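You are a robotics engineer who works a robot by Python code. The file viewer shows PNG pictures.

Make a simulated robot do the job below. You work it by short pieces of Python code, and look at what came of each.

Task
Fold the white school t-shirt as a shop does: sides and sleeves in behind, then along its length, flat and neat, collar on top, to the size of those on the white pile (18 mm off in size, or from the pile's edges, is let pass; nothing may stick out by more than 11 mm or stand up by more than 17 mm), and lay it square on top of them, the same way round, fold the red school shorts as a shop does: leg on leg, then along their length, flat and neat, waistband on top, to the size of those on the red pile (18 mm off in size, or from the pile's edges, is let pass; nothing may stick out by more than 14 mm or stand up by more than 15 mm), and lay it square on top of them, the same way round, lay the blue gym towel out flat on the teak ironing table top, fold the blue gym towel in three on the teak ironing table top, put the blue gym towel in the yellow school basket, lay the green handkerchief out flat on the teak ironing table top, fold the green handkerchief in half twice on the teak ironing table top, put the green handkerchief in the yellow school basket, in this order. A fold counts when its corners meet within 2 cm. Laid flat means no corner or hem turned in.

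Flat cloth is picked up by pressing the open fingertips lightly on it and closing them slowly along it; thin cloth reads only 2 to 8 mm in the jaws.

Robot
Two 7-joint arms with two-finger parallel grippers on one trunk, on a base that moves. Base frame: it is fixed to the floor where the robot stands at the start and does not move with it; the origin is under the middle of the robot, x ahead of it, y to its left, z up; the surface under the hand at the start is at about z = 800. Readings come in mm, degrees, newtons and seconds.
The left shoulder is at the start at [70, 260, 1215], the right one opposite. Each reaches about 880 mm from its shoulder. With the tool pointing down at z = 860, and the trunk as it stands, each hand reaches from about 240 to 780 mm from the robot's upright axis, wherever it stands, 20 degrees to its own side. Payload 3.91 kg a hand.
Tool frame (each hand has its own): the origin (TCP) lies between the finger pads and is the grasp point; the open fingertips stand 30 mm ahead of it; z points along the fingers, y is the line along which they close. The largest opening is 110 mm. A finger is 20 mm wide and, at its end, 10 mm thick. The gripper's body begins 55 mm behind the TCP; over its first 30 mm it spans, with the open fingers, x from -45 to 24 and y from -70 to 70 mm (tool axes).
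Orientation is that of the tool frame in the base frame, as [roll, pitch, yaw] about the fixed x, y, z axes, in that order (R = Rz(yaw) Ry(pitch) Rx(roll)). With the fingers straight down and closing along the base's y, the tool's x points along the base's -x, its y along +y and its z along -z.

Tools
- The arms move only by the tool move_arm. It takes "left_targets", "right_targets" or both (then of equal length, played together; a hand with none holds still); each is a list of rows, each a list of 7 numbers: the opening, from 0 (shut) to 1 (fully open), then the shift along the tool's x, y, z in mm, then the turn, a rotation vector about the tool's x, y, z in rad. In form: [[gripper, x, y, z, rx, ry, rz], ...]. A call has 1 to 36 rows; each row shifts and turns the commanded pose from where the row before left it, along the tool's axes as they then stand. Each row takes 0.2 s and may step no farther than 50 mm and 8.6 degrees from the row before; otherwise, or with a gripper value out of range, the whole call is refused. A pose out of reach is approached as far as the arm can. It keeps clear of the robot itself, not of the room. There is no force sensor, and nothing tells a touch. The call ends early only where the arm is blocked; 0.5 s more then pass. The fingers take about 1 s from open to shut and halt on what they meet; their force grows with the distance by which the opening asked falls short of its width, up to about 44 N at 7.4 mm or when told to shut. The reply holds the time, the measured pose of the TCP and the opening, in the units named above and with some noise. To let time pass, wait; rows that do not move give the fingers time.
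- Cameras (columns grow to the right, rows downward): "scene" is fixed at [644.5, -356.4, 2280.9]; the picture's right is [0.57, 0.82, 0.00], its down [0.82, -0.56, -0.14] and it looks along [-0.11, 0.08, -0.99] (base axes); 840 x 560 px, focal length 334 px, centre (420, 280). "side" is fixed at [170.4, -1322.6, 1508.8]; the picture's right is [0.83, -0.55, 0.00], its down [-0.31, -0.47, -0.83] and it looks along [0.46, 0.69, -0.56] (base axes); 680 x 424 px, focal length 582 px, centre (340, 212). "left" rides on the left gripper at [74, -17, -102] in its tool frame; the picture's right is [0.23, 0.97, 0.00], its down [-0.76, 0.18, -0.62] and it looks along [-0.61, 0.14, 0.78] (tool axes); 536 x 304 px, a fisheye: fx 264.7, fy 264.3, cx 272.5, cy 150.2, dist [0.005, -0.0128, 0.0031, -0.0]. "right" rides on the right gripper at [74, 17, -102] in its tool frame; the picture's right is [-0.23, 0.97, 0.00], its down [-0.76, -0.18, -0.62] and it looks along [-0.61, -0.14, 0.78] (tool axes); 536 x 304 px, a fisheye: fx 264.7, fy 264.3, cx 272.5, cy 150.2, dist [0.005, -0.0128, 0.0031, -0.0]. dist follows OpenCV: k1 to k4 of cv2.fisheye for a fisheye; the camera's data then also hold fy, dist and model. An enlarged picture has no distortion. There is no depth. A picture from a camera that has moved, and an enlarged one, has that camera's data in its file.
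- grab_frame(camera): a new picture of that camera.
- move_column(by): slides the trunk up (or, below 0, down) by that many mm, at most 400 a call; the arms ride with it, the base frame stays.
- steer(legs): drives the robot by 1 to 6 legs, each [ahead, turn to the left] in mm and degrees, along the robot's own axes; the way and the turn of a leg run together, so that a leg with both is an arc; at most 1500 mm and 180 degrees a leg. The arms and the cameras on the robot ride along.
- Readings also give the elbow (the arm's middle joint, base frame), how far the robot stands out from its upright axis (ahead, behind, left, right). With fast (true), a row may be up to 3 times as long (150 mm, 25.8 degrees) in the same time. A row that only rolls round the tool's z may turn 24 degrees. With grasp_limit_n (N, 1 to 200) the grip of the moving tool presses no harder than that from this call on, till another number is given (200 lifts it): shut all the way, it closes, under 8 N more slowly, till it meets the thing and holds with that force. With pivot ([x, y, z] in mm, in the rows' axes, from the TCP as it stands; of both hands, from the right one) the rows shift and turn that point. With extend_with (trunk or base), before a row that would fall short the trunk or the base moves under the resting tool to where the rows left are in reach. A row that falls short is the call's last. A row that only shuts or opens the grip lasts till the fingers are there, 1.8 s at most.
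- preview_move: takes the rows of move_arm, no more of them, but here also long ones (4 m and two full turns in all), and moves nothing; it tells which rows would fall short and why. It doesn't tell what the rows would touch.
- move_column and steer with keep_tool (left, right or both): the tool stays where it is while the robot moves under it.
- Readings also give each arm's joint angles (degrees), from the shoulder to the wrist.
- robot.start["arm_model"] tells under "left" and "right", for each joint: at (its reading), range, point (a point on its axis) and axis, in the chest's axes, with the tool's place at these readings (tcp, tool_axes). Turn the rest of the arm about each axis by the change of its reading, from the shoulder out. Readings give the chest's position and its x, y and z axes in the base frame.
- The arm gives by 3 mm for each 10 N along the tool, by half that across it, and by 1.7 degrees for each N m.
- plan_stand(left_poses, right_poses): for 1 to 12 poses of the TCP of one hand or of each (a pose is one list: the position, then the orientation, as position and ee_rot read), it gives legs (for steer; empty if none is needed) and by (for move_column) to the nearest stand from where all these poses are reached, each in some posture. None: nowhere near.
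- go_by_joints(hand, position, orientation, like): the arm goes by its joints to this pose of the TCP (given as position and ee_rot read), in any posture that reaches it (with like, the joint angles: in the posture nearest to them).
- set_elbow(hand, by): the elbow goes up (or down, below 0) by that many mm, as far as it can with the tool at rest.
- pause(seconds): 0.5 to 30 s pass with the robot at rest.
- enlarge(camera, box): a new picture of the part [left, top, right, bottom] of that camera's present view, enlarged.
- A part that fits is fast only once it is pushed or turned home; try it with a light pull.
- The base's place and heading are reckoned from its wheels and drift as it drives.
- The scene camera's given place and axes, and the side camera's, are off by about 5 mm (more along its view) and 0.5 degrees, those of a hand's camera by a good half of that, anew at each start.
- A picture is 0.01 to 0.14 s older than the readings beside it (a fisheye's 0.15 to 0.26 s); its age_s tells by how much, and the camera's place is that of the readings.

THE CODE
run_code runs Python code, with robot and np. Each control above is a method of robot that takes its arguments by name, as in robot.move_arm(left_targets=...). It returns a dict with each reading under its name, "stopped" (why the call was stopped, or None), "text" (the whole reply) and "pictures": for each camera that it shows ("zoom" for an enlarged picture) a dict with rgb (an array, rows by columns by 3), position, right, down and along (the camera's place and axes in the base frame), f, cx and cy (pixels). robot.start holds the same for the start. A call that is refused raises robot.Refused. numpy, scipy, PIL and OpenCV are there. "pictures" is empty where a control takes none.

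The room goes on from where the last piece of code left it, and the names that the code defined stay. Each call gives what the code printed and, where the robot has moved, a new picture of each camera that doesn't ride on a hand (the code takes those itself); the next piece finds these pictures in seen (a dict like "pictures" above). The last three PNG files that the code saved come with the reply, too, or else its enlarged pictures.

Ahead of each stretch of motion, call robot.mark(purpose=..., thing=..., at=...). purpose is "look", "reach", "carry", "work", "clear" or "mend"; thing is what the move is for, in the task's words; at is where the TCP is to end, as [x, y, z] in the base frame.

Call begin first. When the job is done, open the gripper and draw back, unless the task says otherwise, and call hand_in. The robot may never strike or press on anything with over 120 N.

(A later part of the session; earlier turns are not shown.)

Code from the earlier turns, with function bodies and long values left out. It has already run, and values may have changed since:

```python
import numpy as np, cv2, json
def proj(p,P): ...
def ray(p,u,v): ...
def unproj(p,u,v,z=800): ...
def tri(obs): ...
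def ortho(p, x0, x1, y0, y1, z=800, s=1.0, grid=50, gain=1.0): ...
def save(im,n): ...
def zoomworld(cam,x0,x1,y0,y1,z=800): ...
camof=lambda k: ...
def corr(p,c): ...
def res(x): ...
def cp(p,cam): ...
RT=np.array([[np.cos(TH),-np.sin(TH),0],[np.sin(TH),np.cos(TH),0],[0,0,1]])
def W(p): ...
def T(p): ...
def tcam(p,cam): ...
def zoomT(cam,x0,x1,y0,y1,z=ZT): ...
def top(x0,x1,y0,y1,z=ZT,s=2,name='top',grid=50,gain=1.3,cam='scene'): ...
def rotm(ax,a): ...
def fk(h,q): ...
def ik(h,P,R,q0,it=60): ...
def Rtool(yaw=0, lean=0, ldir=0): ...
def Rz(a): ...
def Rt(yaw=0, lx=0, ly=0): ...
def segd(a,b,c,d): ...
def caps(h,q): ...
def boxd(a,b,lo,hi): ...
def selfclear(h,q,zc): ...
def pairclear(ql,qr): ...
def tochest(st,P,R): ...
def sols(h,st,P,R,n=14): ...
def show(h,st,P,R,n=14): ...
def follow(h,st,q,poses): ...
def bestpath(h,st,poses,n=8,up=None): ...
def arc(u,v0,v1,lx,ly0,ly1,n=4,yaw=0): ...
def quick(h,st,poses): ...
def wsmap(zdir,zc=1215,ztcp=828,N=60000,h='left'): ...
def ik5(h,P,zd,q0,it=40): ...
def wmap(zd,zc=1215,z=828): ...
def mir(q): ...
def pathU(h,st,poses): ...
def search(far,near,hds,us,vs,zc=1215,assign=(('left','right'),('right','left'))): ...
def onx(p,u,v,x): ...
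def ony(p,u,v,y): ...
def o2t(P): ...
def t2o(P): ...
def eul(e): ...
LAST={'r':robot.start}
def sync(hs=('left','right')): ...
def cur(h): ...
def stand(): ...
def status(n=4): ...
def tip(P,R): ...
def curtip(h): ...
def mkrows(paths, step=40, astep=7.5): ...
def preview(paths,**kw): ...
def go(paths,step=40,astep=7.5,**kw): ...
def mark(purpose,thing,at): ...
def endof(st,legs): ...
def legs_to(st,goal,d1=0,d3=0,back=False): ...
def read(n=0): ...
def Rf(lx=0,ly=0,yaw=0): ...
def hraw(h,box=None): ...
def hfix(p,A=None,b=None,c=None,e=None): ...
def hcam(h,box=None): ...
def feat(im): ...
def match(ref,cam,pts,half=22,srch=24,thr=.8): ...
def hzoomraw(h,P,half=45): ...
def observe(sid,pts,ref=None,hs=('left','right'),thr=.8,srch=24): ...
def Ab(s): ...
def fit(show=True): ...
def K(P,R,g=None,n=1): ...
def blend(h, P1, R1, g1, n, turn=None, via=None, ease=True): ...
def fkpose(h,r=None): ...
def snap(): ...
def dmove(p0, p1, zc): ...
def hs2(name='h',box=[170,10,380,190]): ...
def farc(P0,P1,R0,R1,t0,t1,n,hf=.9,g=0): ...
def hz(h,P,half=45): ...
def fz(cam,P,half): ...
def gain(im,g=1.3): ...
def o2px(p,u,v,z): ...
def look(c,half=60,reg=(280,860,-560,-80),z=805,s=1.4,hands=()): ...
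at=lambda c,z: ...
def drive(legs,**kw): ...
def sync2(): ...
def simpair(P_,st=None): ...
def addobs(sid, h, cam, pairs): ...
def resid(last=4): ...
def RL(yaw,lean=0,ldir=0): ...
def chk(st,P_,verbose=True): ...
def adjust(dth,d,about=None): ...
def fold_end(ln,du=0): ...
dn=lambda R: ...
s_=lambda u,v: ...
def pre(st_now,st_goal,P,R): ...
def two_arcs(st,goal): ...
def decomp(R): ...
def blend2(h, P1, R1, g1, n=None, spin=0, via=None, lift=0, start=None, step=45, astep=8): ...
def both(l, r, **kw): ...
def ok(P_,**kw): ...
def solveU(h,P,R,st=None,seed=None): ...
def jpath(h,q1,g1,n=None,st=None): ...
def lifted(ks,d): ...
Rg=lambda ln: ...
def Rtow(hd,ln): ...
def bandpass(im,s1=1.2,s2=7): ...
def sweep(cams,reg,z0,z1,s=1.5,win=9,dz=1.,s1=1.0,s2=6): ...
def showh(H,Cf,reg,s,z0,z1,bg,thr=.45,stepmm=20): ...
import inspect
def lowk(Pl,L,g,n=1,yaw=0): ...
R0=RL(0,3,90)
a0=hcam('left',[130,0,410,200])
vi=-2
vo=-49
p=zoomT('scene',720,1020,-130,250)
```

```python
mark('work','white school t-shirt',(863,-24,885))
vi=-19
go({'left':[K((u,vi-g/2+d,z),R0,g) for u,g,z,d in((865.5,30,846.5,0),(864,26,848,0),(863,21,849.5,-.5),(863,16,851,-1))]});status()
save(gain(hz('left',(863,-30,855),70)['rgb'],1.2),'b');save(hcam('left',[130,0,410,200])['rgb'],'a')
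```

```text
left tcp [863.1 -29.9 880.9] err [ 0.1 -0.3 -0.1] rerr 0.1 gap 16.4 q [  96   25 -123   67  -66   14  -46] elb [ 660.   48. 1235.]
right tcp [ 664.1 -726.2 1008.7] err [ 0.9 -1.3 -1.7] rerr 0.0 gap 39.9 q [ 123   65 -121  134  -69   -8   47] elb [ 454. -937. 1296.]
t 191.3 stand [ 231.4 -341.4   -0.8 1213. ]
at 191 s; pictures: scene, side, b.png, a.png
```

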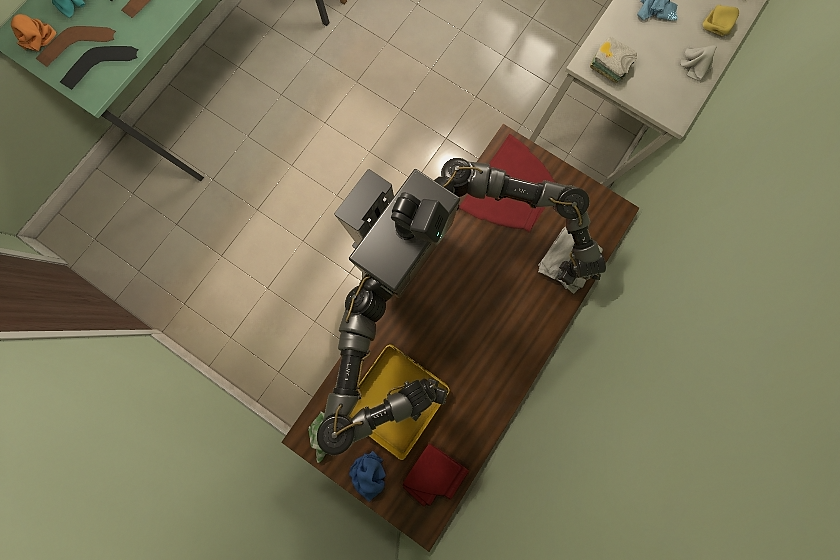

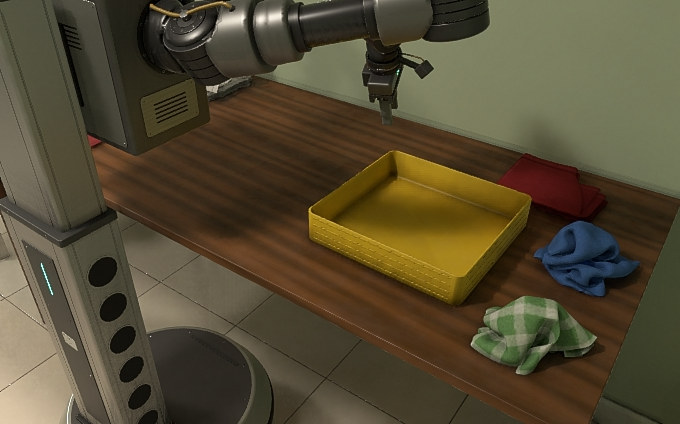

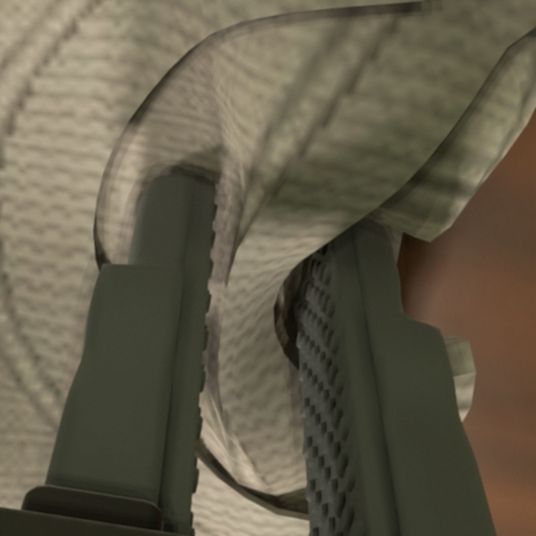

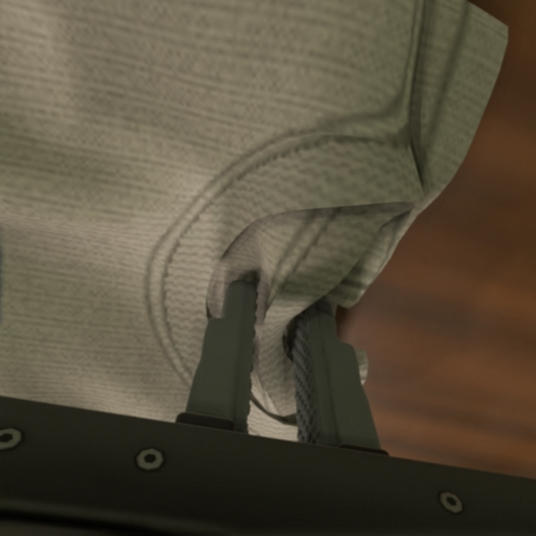

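```python
go({'left':[K((862.5,-26.5,853),R0,11),K((862,-25,854.5),R0,6),K((862,-24,855.5),R0,1),K((862,-24,856),R0,0,2),K((862.5,-25,866),R0,0),K((863,-26,876),R0,0)]});status()
save(gain(hz('left',(863,-30,865),70)['rgb'],1.2),'b');save(hcam('left',[130,0,410,200])['rgb'],'a')
p=zoomT('scene',720,1020,-130,250);save(ortho(p,720,1020,-130,250,858,3,20,1.3),'c')
```

```text
left tcp [861.9 -27.6 905.3] err [-1.1 -0.1 -0.7] rerr 0.1 gap 4.4 q [  98   26 -122   68  -68   15  -46] elb [ 656.   56. 1249.]
right tcp [ 663.9 -726.2 1008.8] err [ 0.7 -1.3 -1.6] rerr 0.0 gap 39.9 q [ 123   65 -121  134  -69   -8   47] elb [ 454. -937. 1296.]
t 193.3 stand [ 231.1 -341.5   -0.8 1213. ]
at 194 s; pictures: scene, side, b.png, a.png, c.png
```

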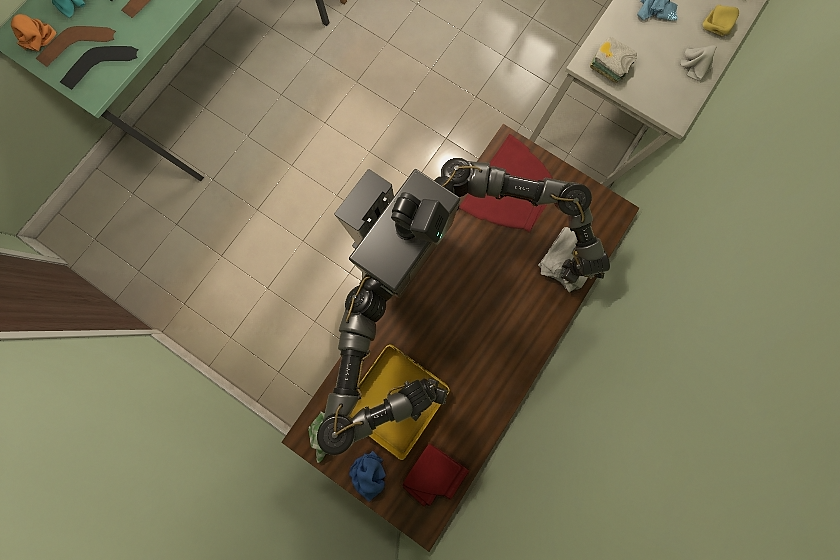

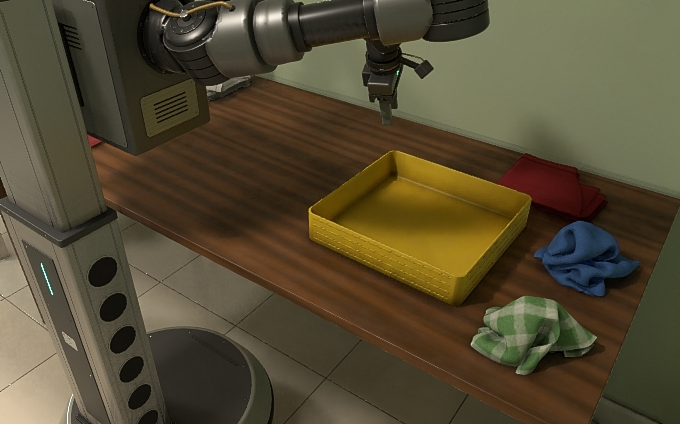

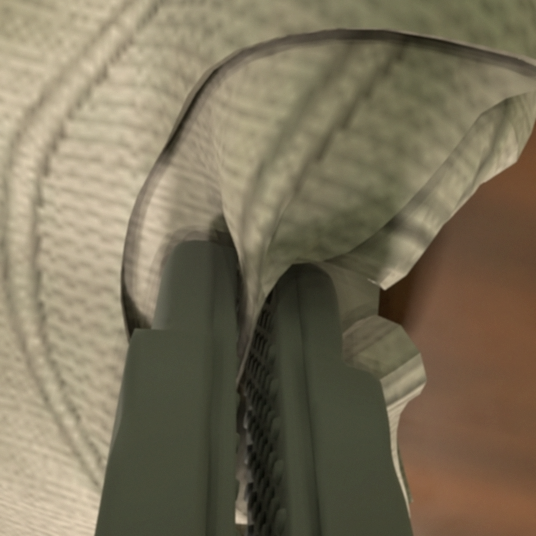

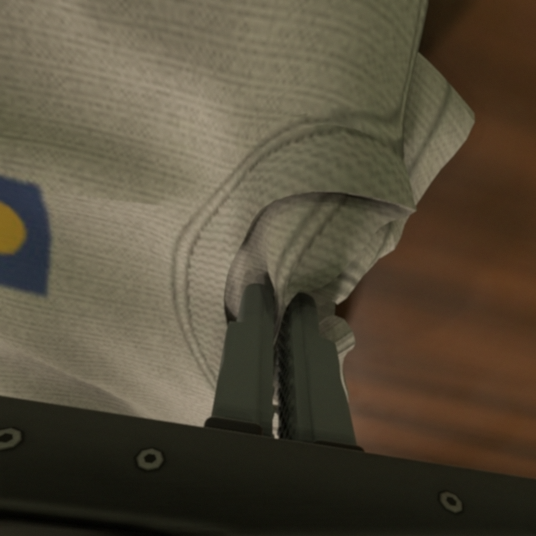

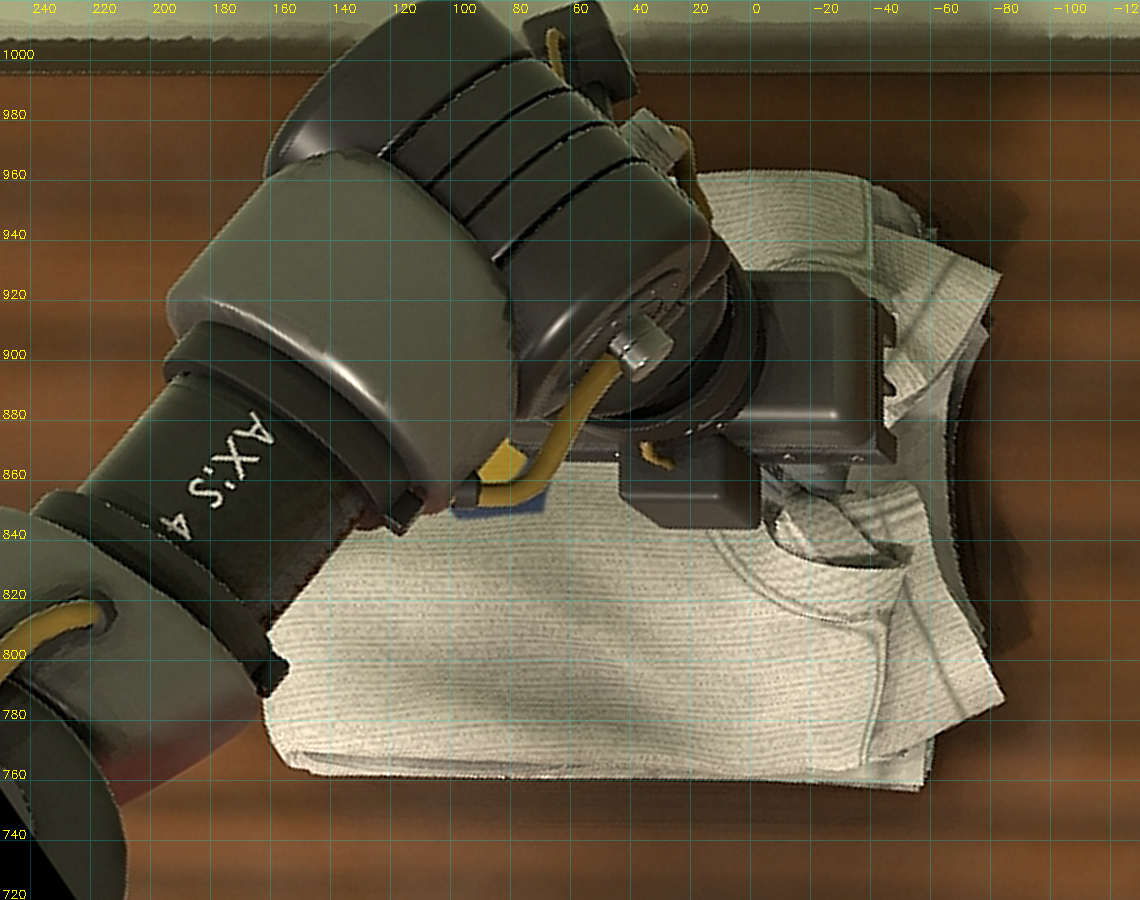

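```python
mark('mend','white school t-shirt',(866,-45,930))
vi=-13
ks=[K((864,-23,864),R0,0),K((865,-19,854),R0,0),K((865,-15,850),R0,0),K((865,-16,851),R0,7)]+[K((865,vi-g/2,z),R0,g) for g,z in((16,850),(26,849),(36,848),(44,848))]+[K((865,-38,858),R0,46),K((865,-40,875),R0,44),K((865,-42,900),R0,30)]
go({'left':ks});status()
save(gain(hz('left',(863,-30,850),70)['rgb'],1.2),'b');save(hcam('left',[130,0,410,200])['rgb'],'a')
p=zoomT('scene',720,1020,-130,250);save(ortho(p,720,1020,-130,250,852,3,20,1.3),'c')
```

```text
left tcp [864.4 -42.5 928.4] err [-0.6  1.  -1.6] rerr 0.1 gap 30.7 q [ 101   25 -120   69  -71   16  -44] elb [ 658.   49. 1262.]
right tcp [ 664.4 -726.  1008.6] err [ 1.2 -1.1 -1.8] rerr 0.3 gap 39.9 q [ 123   65 -121  134  -69   -8   47] elb [ 454. -937. 1296.]
t 196.4 stand [ 231.8 -341.2   -0.8 1213. ]
at 196 s; pictures: scene, side, b.png, a.png, c.png
```

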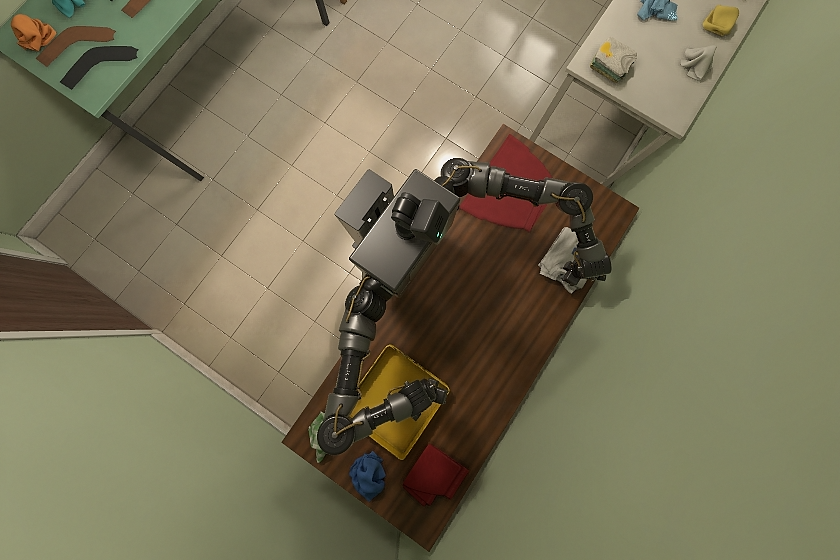

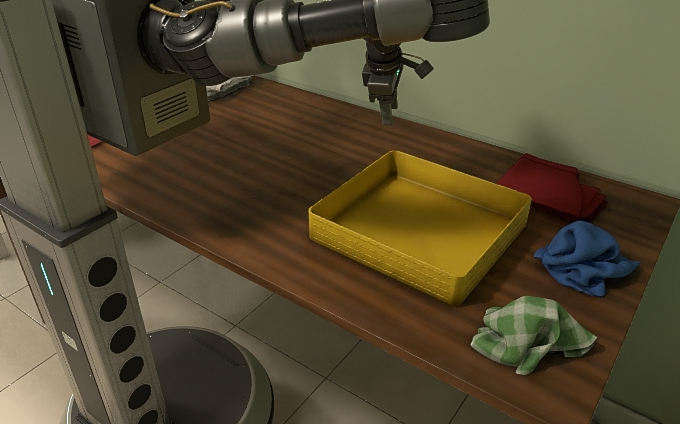

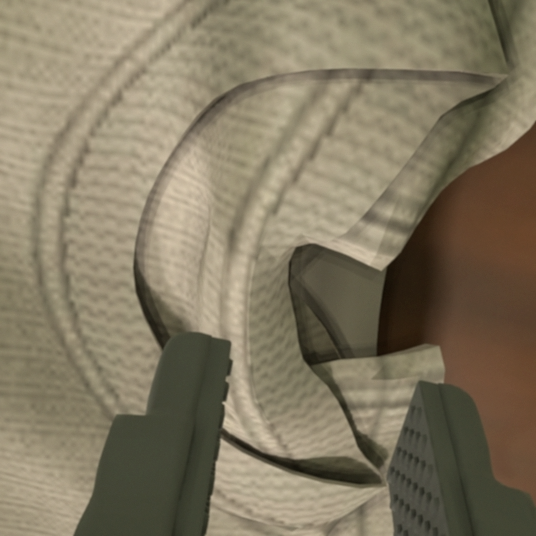

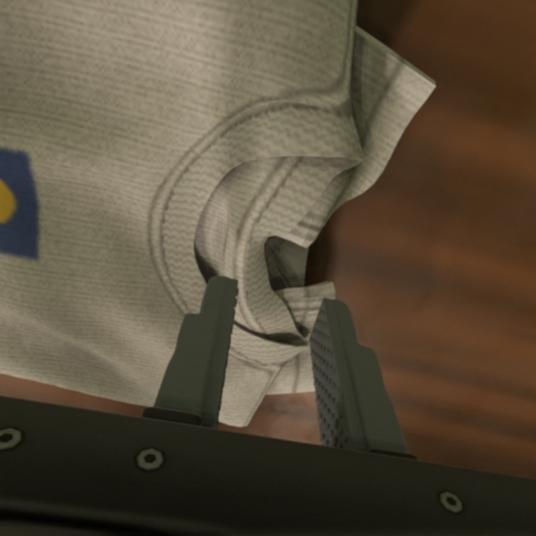

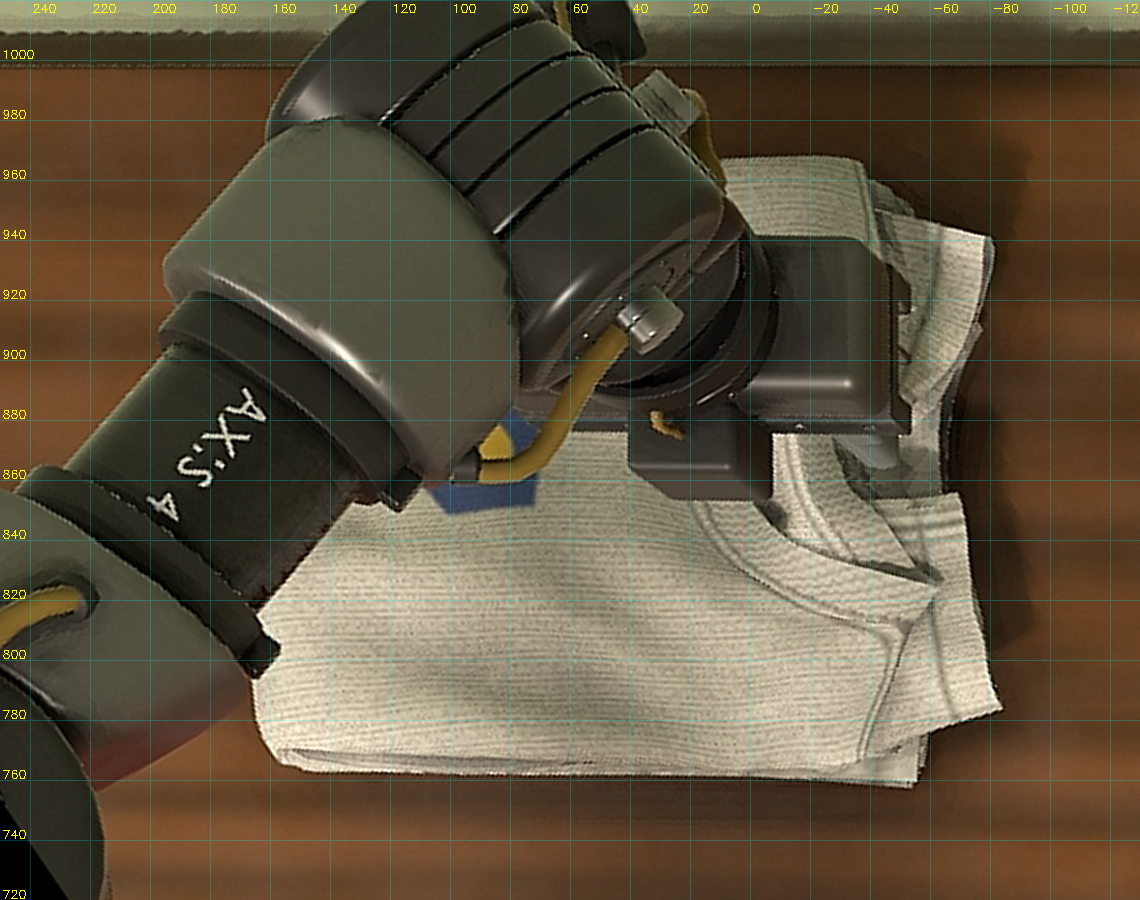

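```python
mark('look','white school t-shirt',(865,-42,930))
r=robot.move_column(by=60,keep_tool='left');LAST['r']=r;print(r['stopped']);sync(['right']);status()
save(gain(fz('side',(865,-30,850),32)['rgb'],1.5),'a')
save(gain(fz('side',(865,40,850),55)['rgb'],1.5),'b')
```

```text
None
left tcp [862.7 -42.5 927.9] err [-2.3  1.1 -2.1] rerr 0.1 gap 30.7 q [  94   23 -122   66  -65   14  -45] elb [ 662.   40. 1284.]
right tcp [ 664.2 -727.6 1068.7] err [0. 0. 0.] rerr 0.0 gap 39.9 q [ 122   65 -121  134  -69   -8   47] elb [ 455. -938. 1360.]
t 198.0 stand [ 232.1 -341.3   -0.8 1273.1]
at 198 s; pictures: scene, side, a.png, b.png
```

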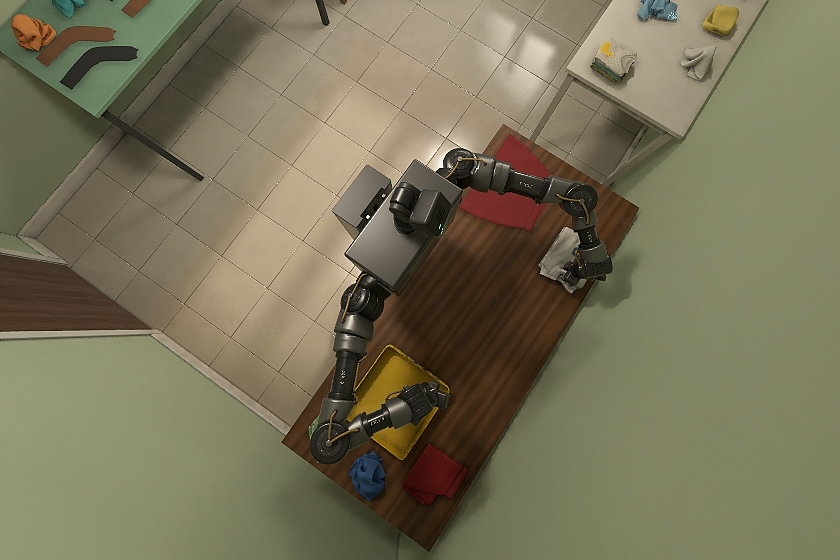

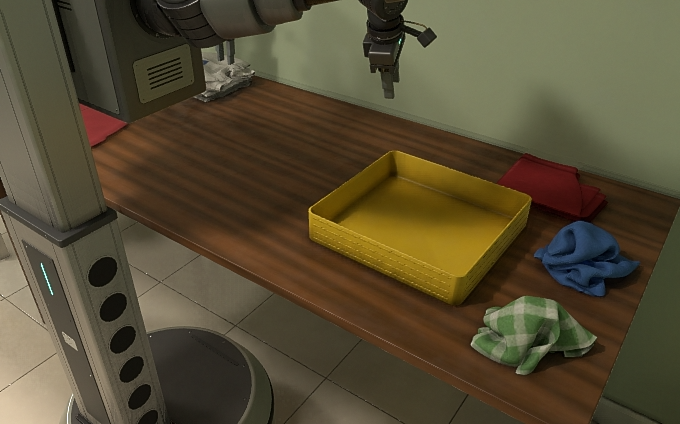

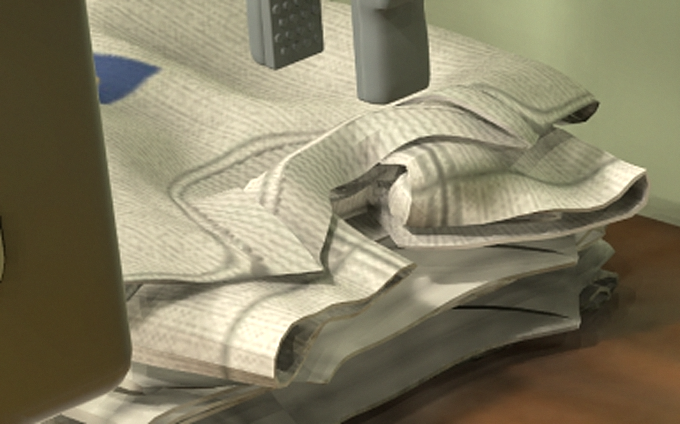

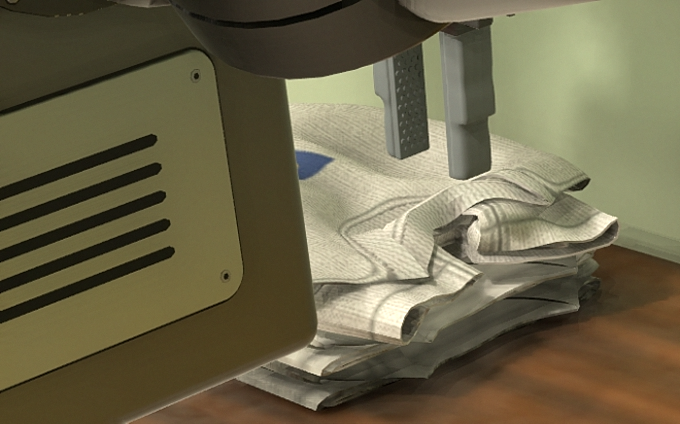

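```python
ps=fz('side',(865,-30,850),32);ph=hcam('left',[130,0,410,200]);pc=zoomT('scene',720,1020,-130,250)
for n,s,h in (('far tip',(530,145),(361,163)),('near tip',(330,272),(308,343)),('far hem corner',(645,172),(436,84)),('near flap inner corner',(412,266),(333,283)),('far flap inner corner',(408,226),(307,247)),('collar apex edge',(385,160),(268,240)),('far shoulder',(598,103),None)):
    if h: print(n,*[np.round(a,1) for a in tri([(ps,*s),(ph,*h)])])
print('near hem corner',tri([(ps,280,385),(pc,*o2px(pc,783,-84,852))]))
print('far shoulder',tri([(ps,598,103),(pc,*o2px(pc,966,-37,852))]))
print('far hem',tri([(ps,645,172),(pc,*o2px(pc,941,-80,852))]))
print('pile far tip',tri([(ps,580,262),(pc,*o2px(pc,911,-77,852))]))
for yaw in(90,-90):
    R=RL(yaw,0,0);print(yaw,ok({'left':blend2('left',(865,-52,895),R,84)+[K((865,-52,845),R,84)]}))
```

```text
far tip [914.1 -60.3 862.8] [1.5 1.5]
near tip [825.4 -65.7 853.8] [0.8 0.8]
far hem corner [942.2 -79.  850.8] [2.3 2.3]
near flap inner corner [856.8 -68.2 846. ] [2.6 2.6]
far flap inner corner [872.7 -50.8 848.8] [2. 2.]
collar apex edge [878.8 -34.1 863.2] [0.6 0.6]
near hem corner (array([786.93, -79.71, 836.85]), [1.0214182121007154, 1.0214182121007043])
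far shoulder (array([964.42, -37.97, 855.42]), [0.48836133191724085, 0.48836133191746023])
far hem (array([940.66, -78.79, 850.57]), [1.090623883549792, 1.0906238835495694])
pile far tip (array([918.57, -69.1 , 827.84]), [0.34912307716405483, 0.34912307716389])
90 (True, 'every row is in reach')
-90 (True, 'every row is in reach')
at 198 s; pictures: scene, side, 550_zoom.png, 551_zoom.png, 552_zoom.png
```

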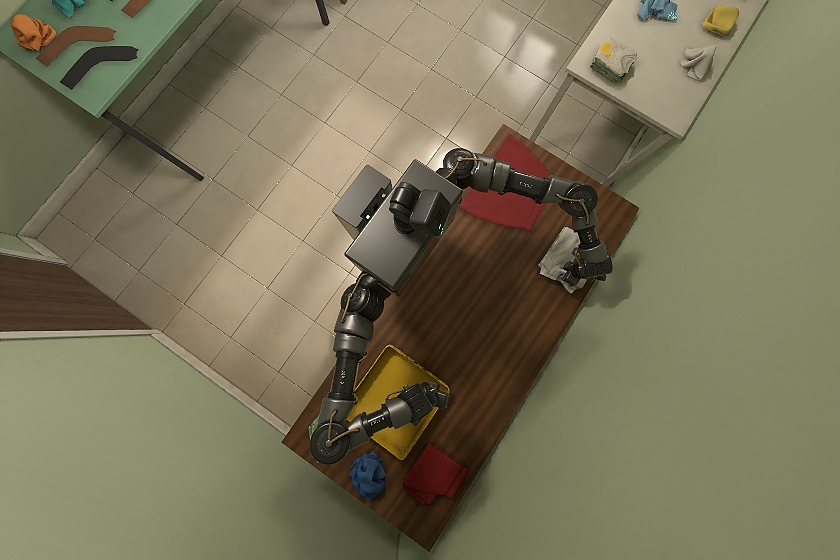

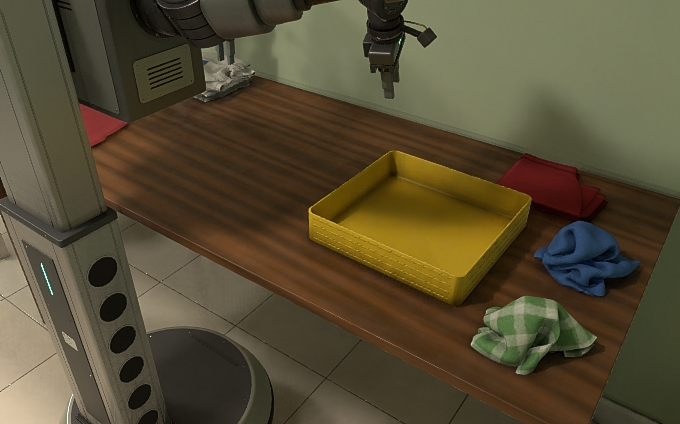

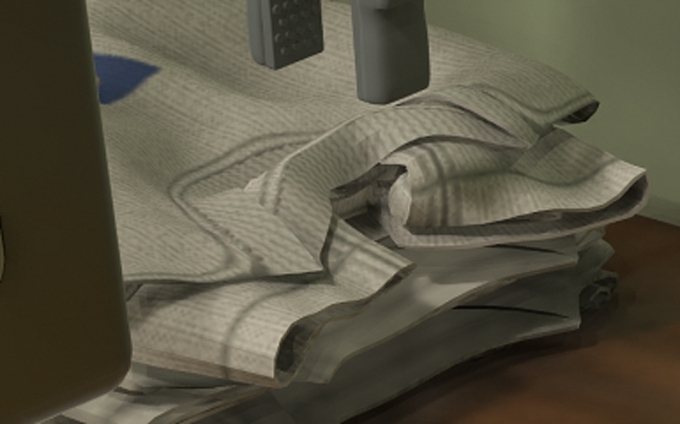

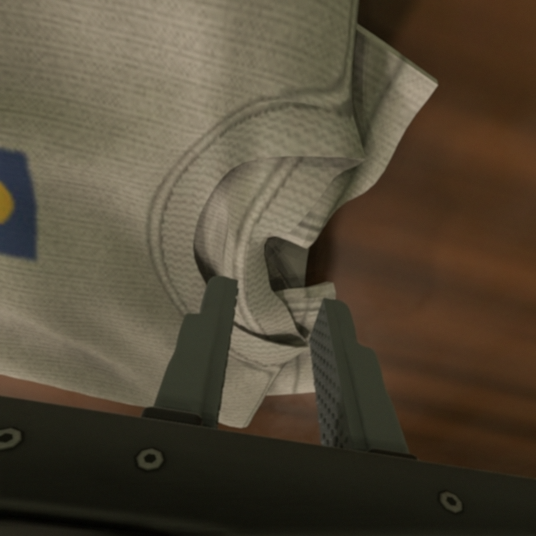

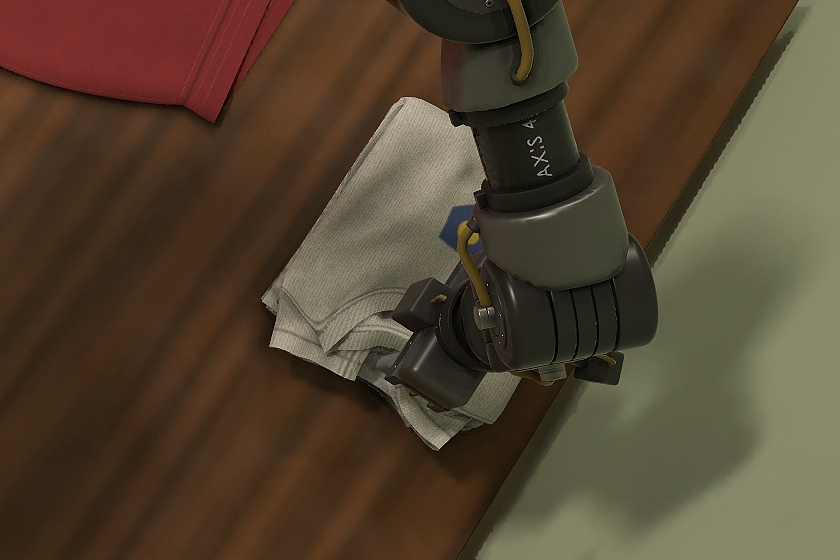

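```python
R1=RL(-90,0,0)
mark('mend','white school t-shirt',(866,-52,872))
ks=blend2('left',(866,-52,872),R1,68)+[K((866,-52,z),R1,g) for z,g in((860,68),(850,70),(843,74),(841,82),(841,90),(841,98),(841,104))]
go({'left':ks});status()
save(gain(fz('side',(865,-30,850),32)['rgb'],1.5),'a');save(gain(hcam('left',[130,0,410,200])['rgb'],1.2),'b')
p=zoomT('scene',720,1020,-130,250);save(ortho(p,720,1020,-130,250,852,3,20,1.3),'c')
```

```text
left tcp [865.7 -51.9 876.8] err [-0.3  0.1  5.8] rerr 0.1 gap 102.9 q [  89   21 -125   61  -58   16 -135] elb [ 667.   27. 1248.]
right tcp [ 661.6 -727.8 1069.2] err [-2.6 -0.2  0.5] rerr 0.2 gap 39.9 q [ 122   65 -120  134  -70   -8   47] elb [ 452. -940. 1357.]
t 202.0 stand [ 229.9 -343.8   -0.8 1271.5]
at 202 s; pictures: scene, side, a.png, b.png, c.png
```

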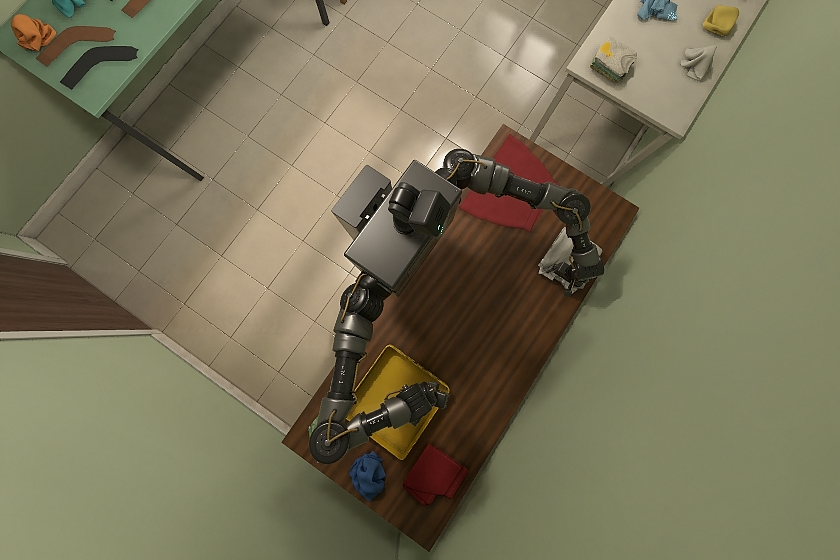

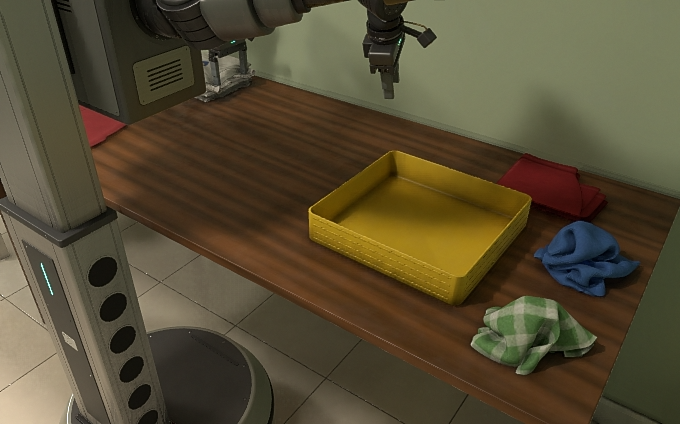

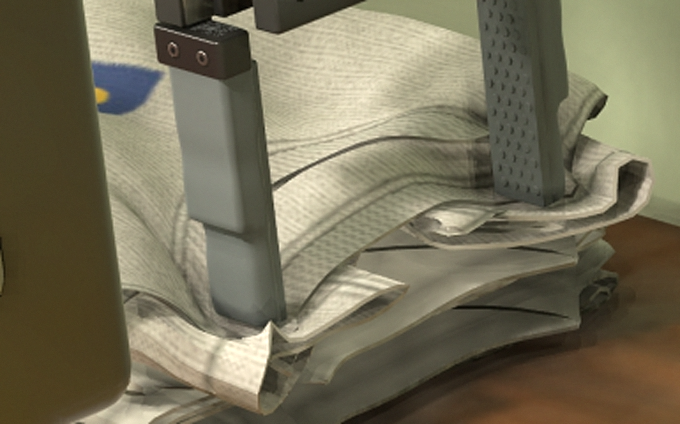

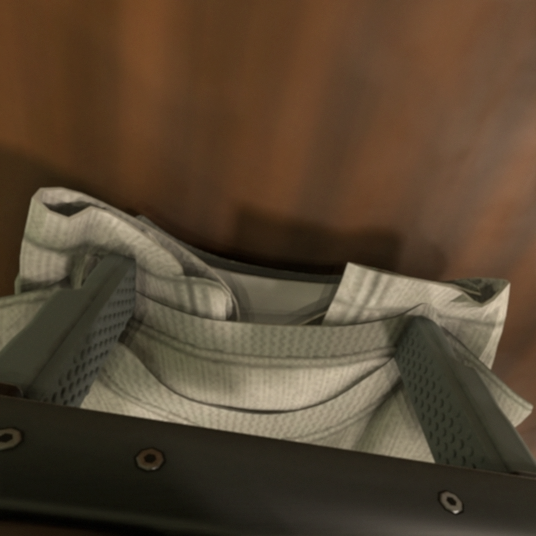

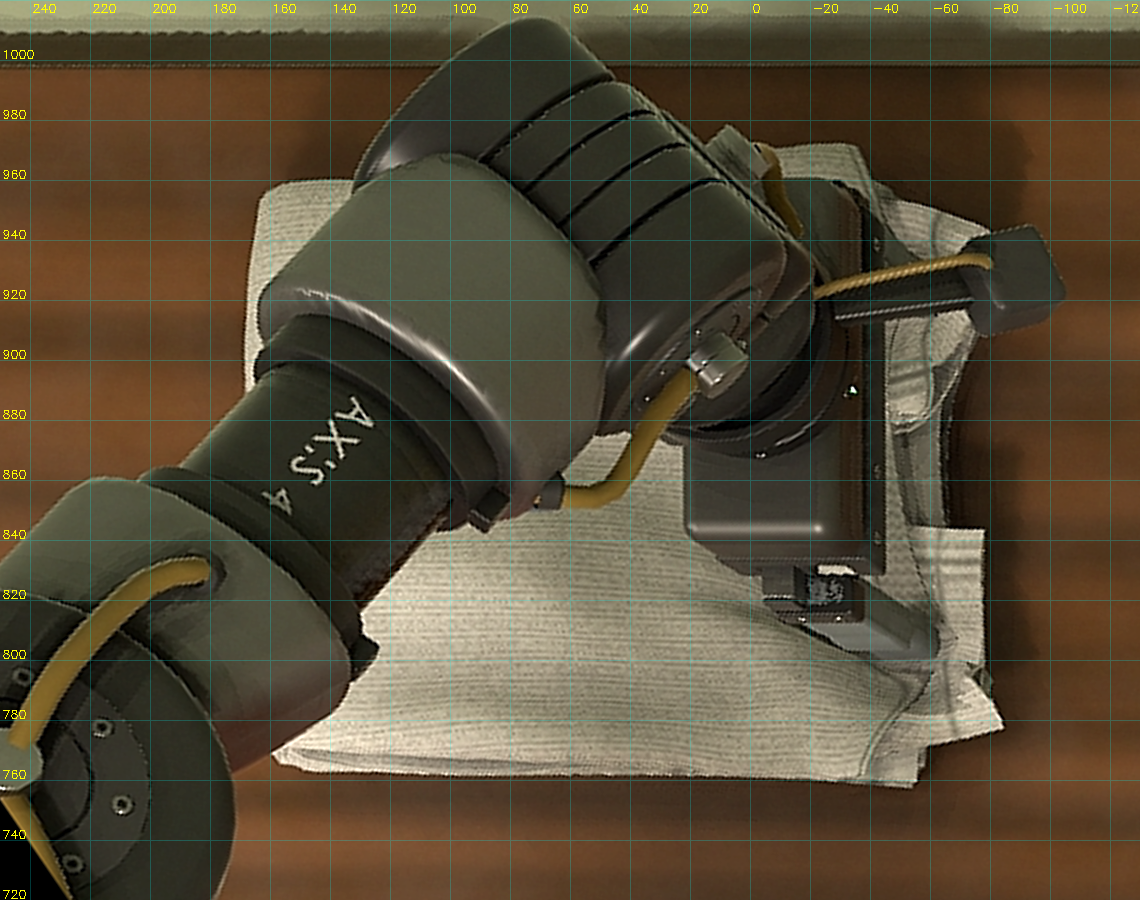

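```python
def ldirv(L,d): return np.array([np.sin(np.radians(L))*np.cos(np.radians(d)),np.sin(np.radians(L))*np.sin(np.radians(d)),-np.cos(np.radians(L))])
for L,d in((65,70),(65,60),(60,70),(70,60)):
    R2=RL(d-90,L,d);T=np.array([932,-66,844.]);Pp=T-[42*np.cos(np.radians(d)),42*np.sin(np.radians(d)),-6]
    k0=[K((866,-52,856),R1,104),K((866,-56,880),R1,100)]
    ks=k0+blend2('left',Pp,R2,40,start=(np.array([866,-56,880.]),R1,100),via=(895,-125,900))
    print(L,d,len(ks),ok({'left':ks+[K(T,R2,40),K(T+[28,10,25],R2,0)]}))
```

```text
65 70 16 (True, 'every row is in reach')
65 60 15 (True, 'every row is in reach')
60 70 15 (True, 'every row is in reach')
70 60 15 (True, 'every row is in reach')
at 202 s; pictures: scene, side
```

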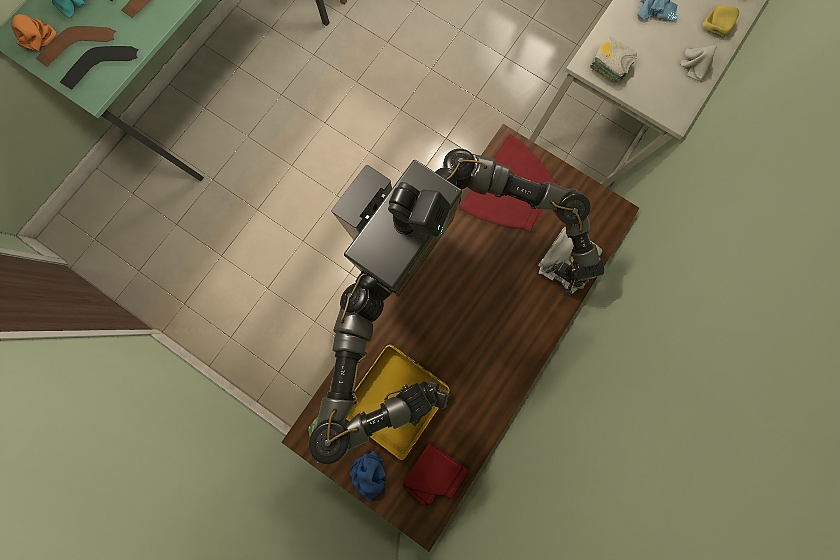

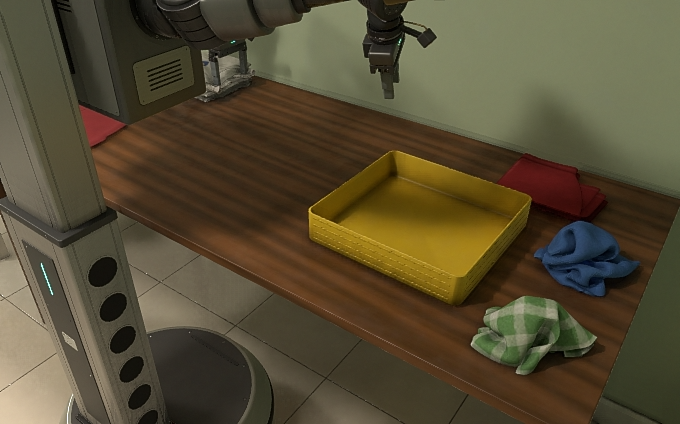

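```python
L,d=65,70
R2=RL(d-90,L,d);T=np.array([932,-66,844.]);Pp=T-[42*np.cos(np.radians(d)),42*np.sin(np.radians(d)),-8]
k0=[K((866,-52,856),R1,104),K((866,-56,882),R1,100)]
ks=k0+blend2('left',Pp,R2,40,start=(np.array([866,-56,882.]),R1,100),via=(895,-125,905))
mark('mend','white school t-shirt',Pp-R2[:,2]*30)
go({'left':ks});status()
ph=hcam('left',[130,0,410,200]);save(gain(ph['rgb'],1.2),'b')
ps=fz('side',(865,-30,850),32);save(gain(ps['rgb'],1.5),'a')
pc=zoomT('scene',720,1020,-130,250);save(ortho(pc,720,1020,-130,250,852,3,20,1.3),'c')
```

```text
left tcp [ 906.5 -130.2  863.4] err [-1.9  0.9 -1.3] rerr 0.3 gap 40.7 q [  64  -14  -82    6  -47  -80 -110] elb [ 624. -213. 1116.]
right tcp [ 664.2 -726.1 1068.9] err [-0.1  1.5  0.2] rerr 0.1 gap 39.9 q [ 122   65 -120  134  -70   -8   47] elb [ 454. -938. 1356.]
t 207.1 stand [ 231.  -341.6   -0.8 1271.4]
Traceback (most recent call last):
  File "code102", line 8, in <module>
    ps=fz('side',(865,-30,850),32);save(gain(ps['rgb'],1.5),'a')
  File "code34", line 5, in fz
    uv=proj(tcam(S0[cam],cam),P);asp=S0[cam]['rgb'].shape[0]/S0[cam]['rgb'].shape[1]
            ~~~~^^^^^^^^^^^^^
  File "code7", line 14, in tcam
    for k in('position','right','down','along'): q[k]=T(q[k])
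                                                      ~^^^^^^
TypeError: 'numpy.ndarray' object is not callable
at 207 s; pictures: scene, side, b.png
```

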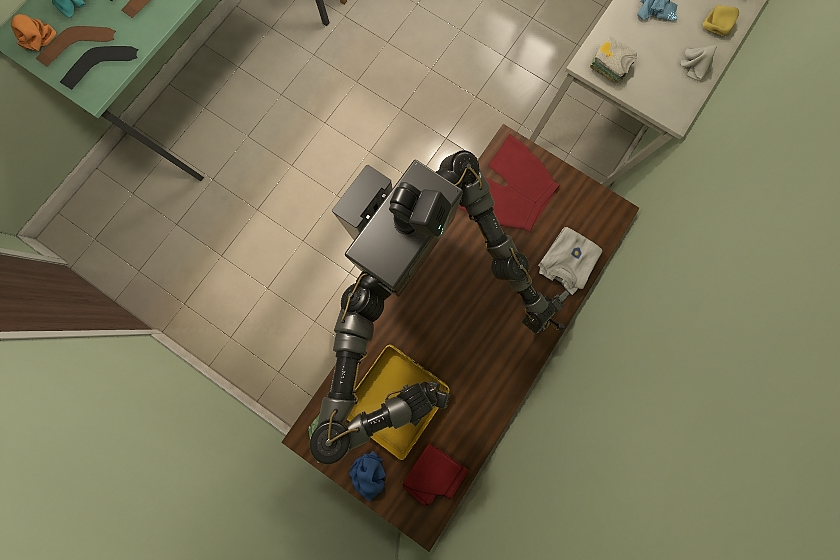

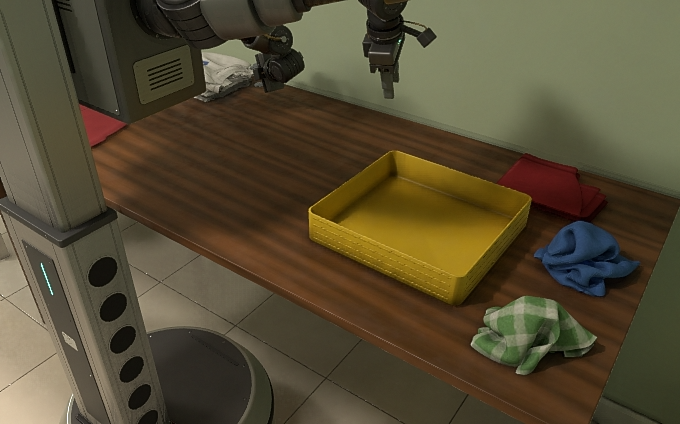

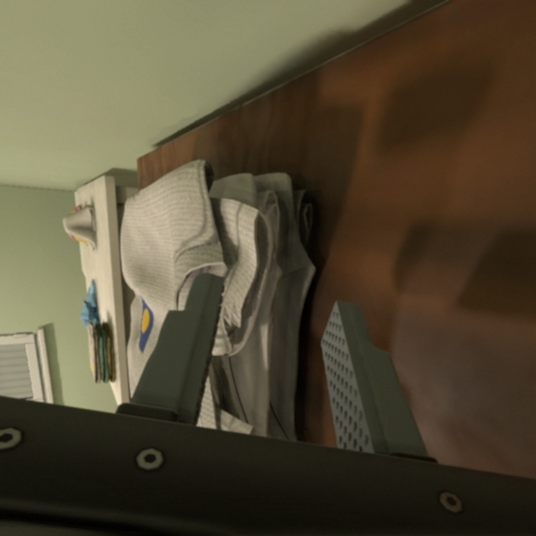

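```python
import linecache,re
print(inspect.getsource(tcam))
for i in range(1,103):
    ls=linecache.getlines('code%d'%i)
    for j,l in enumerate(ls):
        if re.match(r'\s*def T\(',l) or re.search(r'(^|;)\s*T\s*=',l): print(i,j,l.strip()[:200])
# names that helper functions rely on
import types
used=set()
def names(c):
    used.update(c.co_names)
    for k in c.co_consts:
        if isinstance(k,types.CodeType): names(k)
for n,f in list(globals().items()):
    if isinstance(f,types.FunctionType) and f.__code__.co_filename.startswith('code'): names(f.__code__)
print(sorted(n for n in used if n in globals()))
```

```text
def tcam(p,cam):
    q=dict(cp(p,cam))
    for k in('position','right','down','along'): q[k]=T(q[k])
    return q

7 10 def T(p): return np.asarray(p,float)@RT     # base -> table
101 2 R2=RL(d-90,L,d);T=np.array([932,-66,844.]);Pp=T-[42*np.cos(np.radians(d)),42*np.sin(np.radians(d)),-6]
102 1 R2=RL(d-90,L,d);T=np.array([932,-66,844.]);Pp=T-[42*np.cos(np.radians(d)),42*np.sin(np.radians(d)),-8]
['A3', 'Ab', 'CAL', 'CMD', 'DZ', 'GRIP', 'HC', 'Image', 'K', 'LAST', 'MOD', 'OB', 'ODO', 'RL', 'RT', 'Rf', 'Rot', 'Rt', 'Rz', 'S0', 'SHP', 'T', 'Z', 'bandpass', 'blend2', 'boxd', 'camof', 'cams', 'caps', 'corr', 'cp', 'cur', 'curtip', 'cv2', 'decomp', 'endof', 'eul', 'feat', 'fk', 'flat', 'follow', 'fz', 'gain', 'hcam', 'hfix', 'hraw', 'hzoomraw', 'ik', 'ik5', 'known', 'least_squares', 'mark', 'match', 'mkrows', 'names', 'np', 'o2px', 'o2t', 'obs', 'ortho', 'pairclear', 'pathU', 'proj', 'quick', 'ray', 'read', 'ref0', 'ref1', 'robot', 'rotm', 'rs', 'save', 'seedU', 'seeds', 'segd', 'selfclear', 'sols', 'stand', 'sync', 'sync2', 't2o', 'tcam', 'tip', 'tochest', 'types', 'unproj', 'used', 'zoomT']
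at 207 s; pictures: none, as the robot has not moved
```

```python
def T(p): return np.asarray(p,float)@RT     # base -> table
ps=fz('side',(865,-30,850),32);save(gain(ps['rgb'],1.5),'a')
pc=zoomT('scene',720,1020,-130,250);save(ortho(pc,720,1020,-130,250,852,3,20,1.3),'c')
ph=hz('left',(915,-60,848),55);save(np.rot90(gain(ph['rgb'],1.4),-1).copy(),'b')
```

```text
at 207 s; pictures: a.png, c.png, b.png
```

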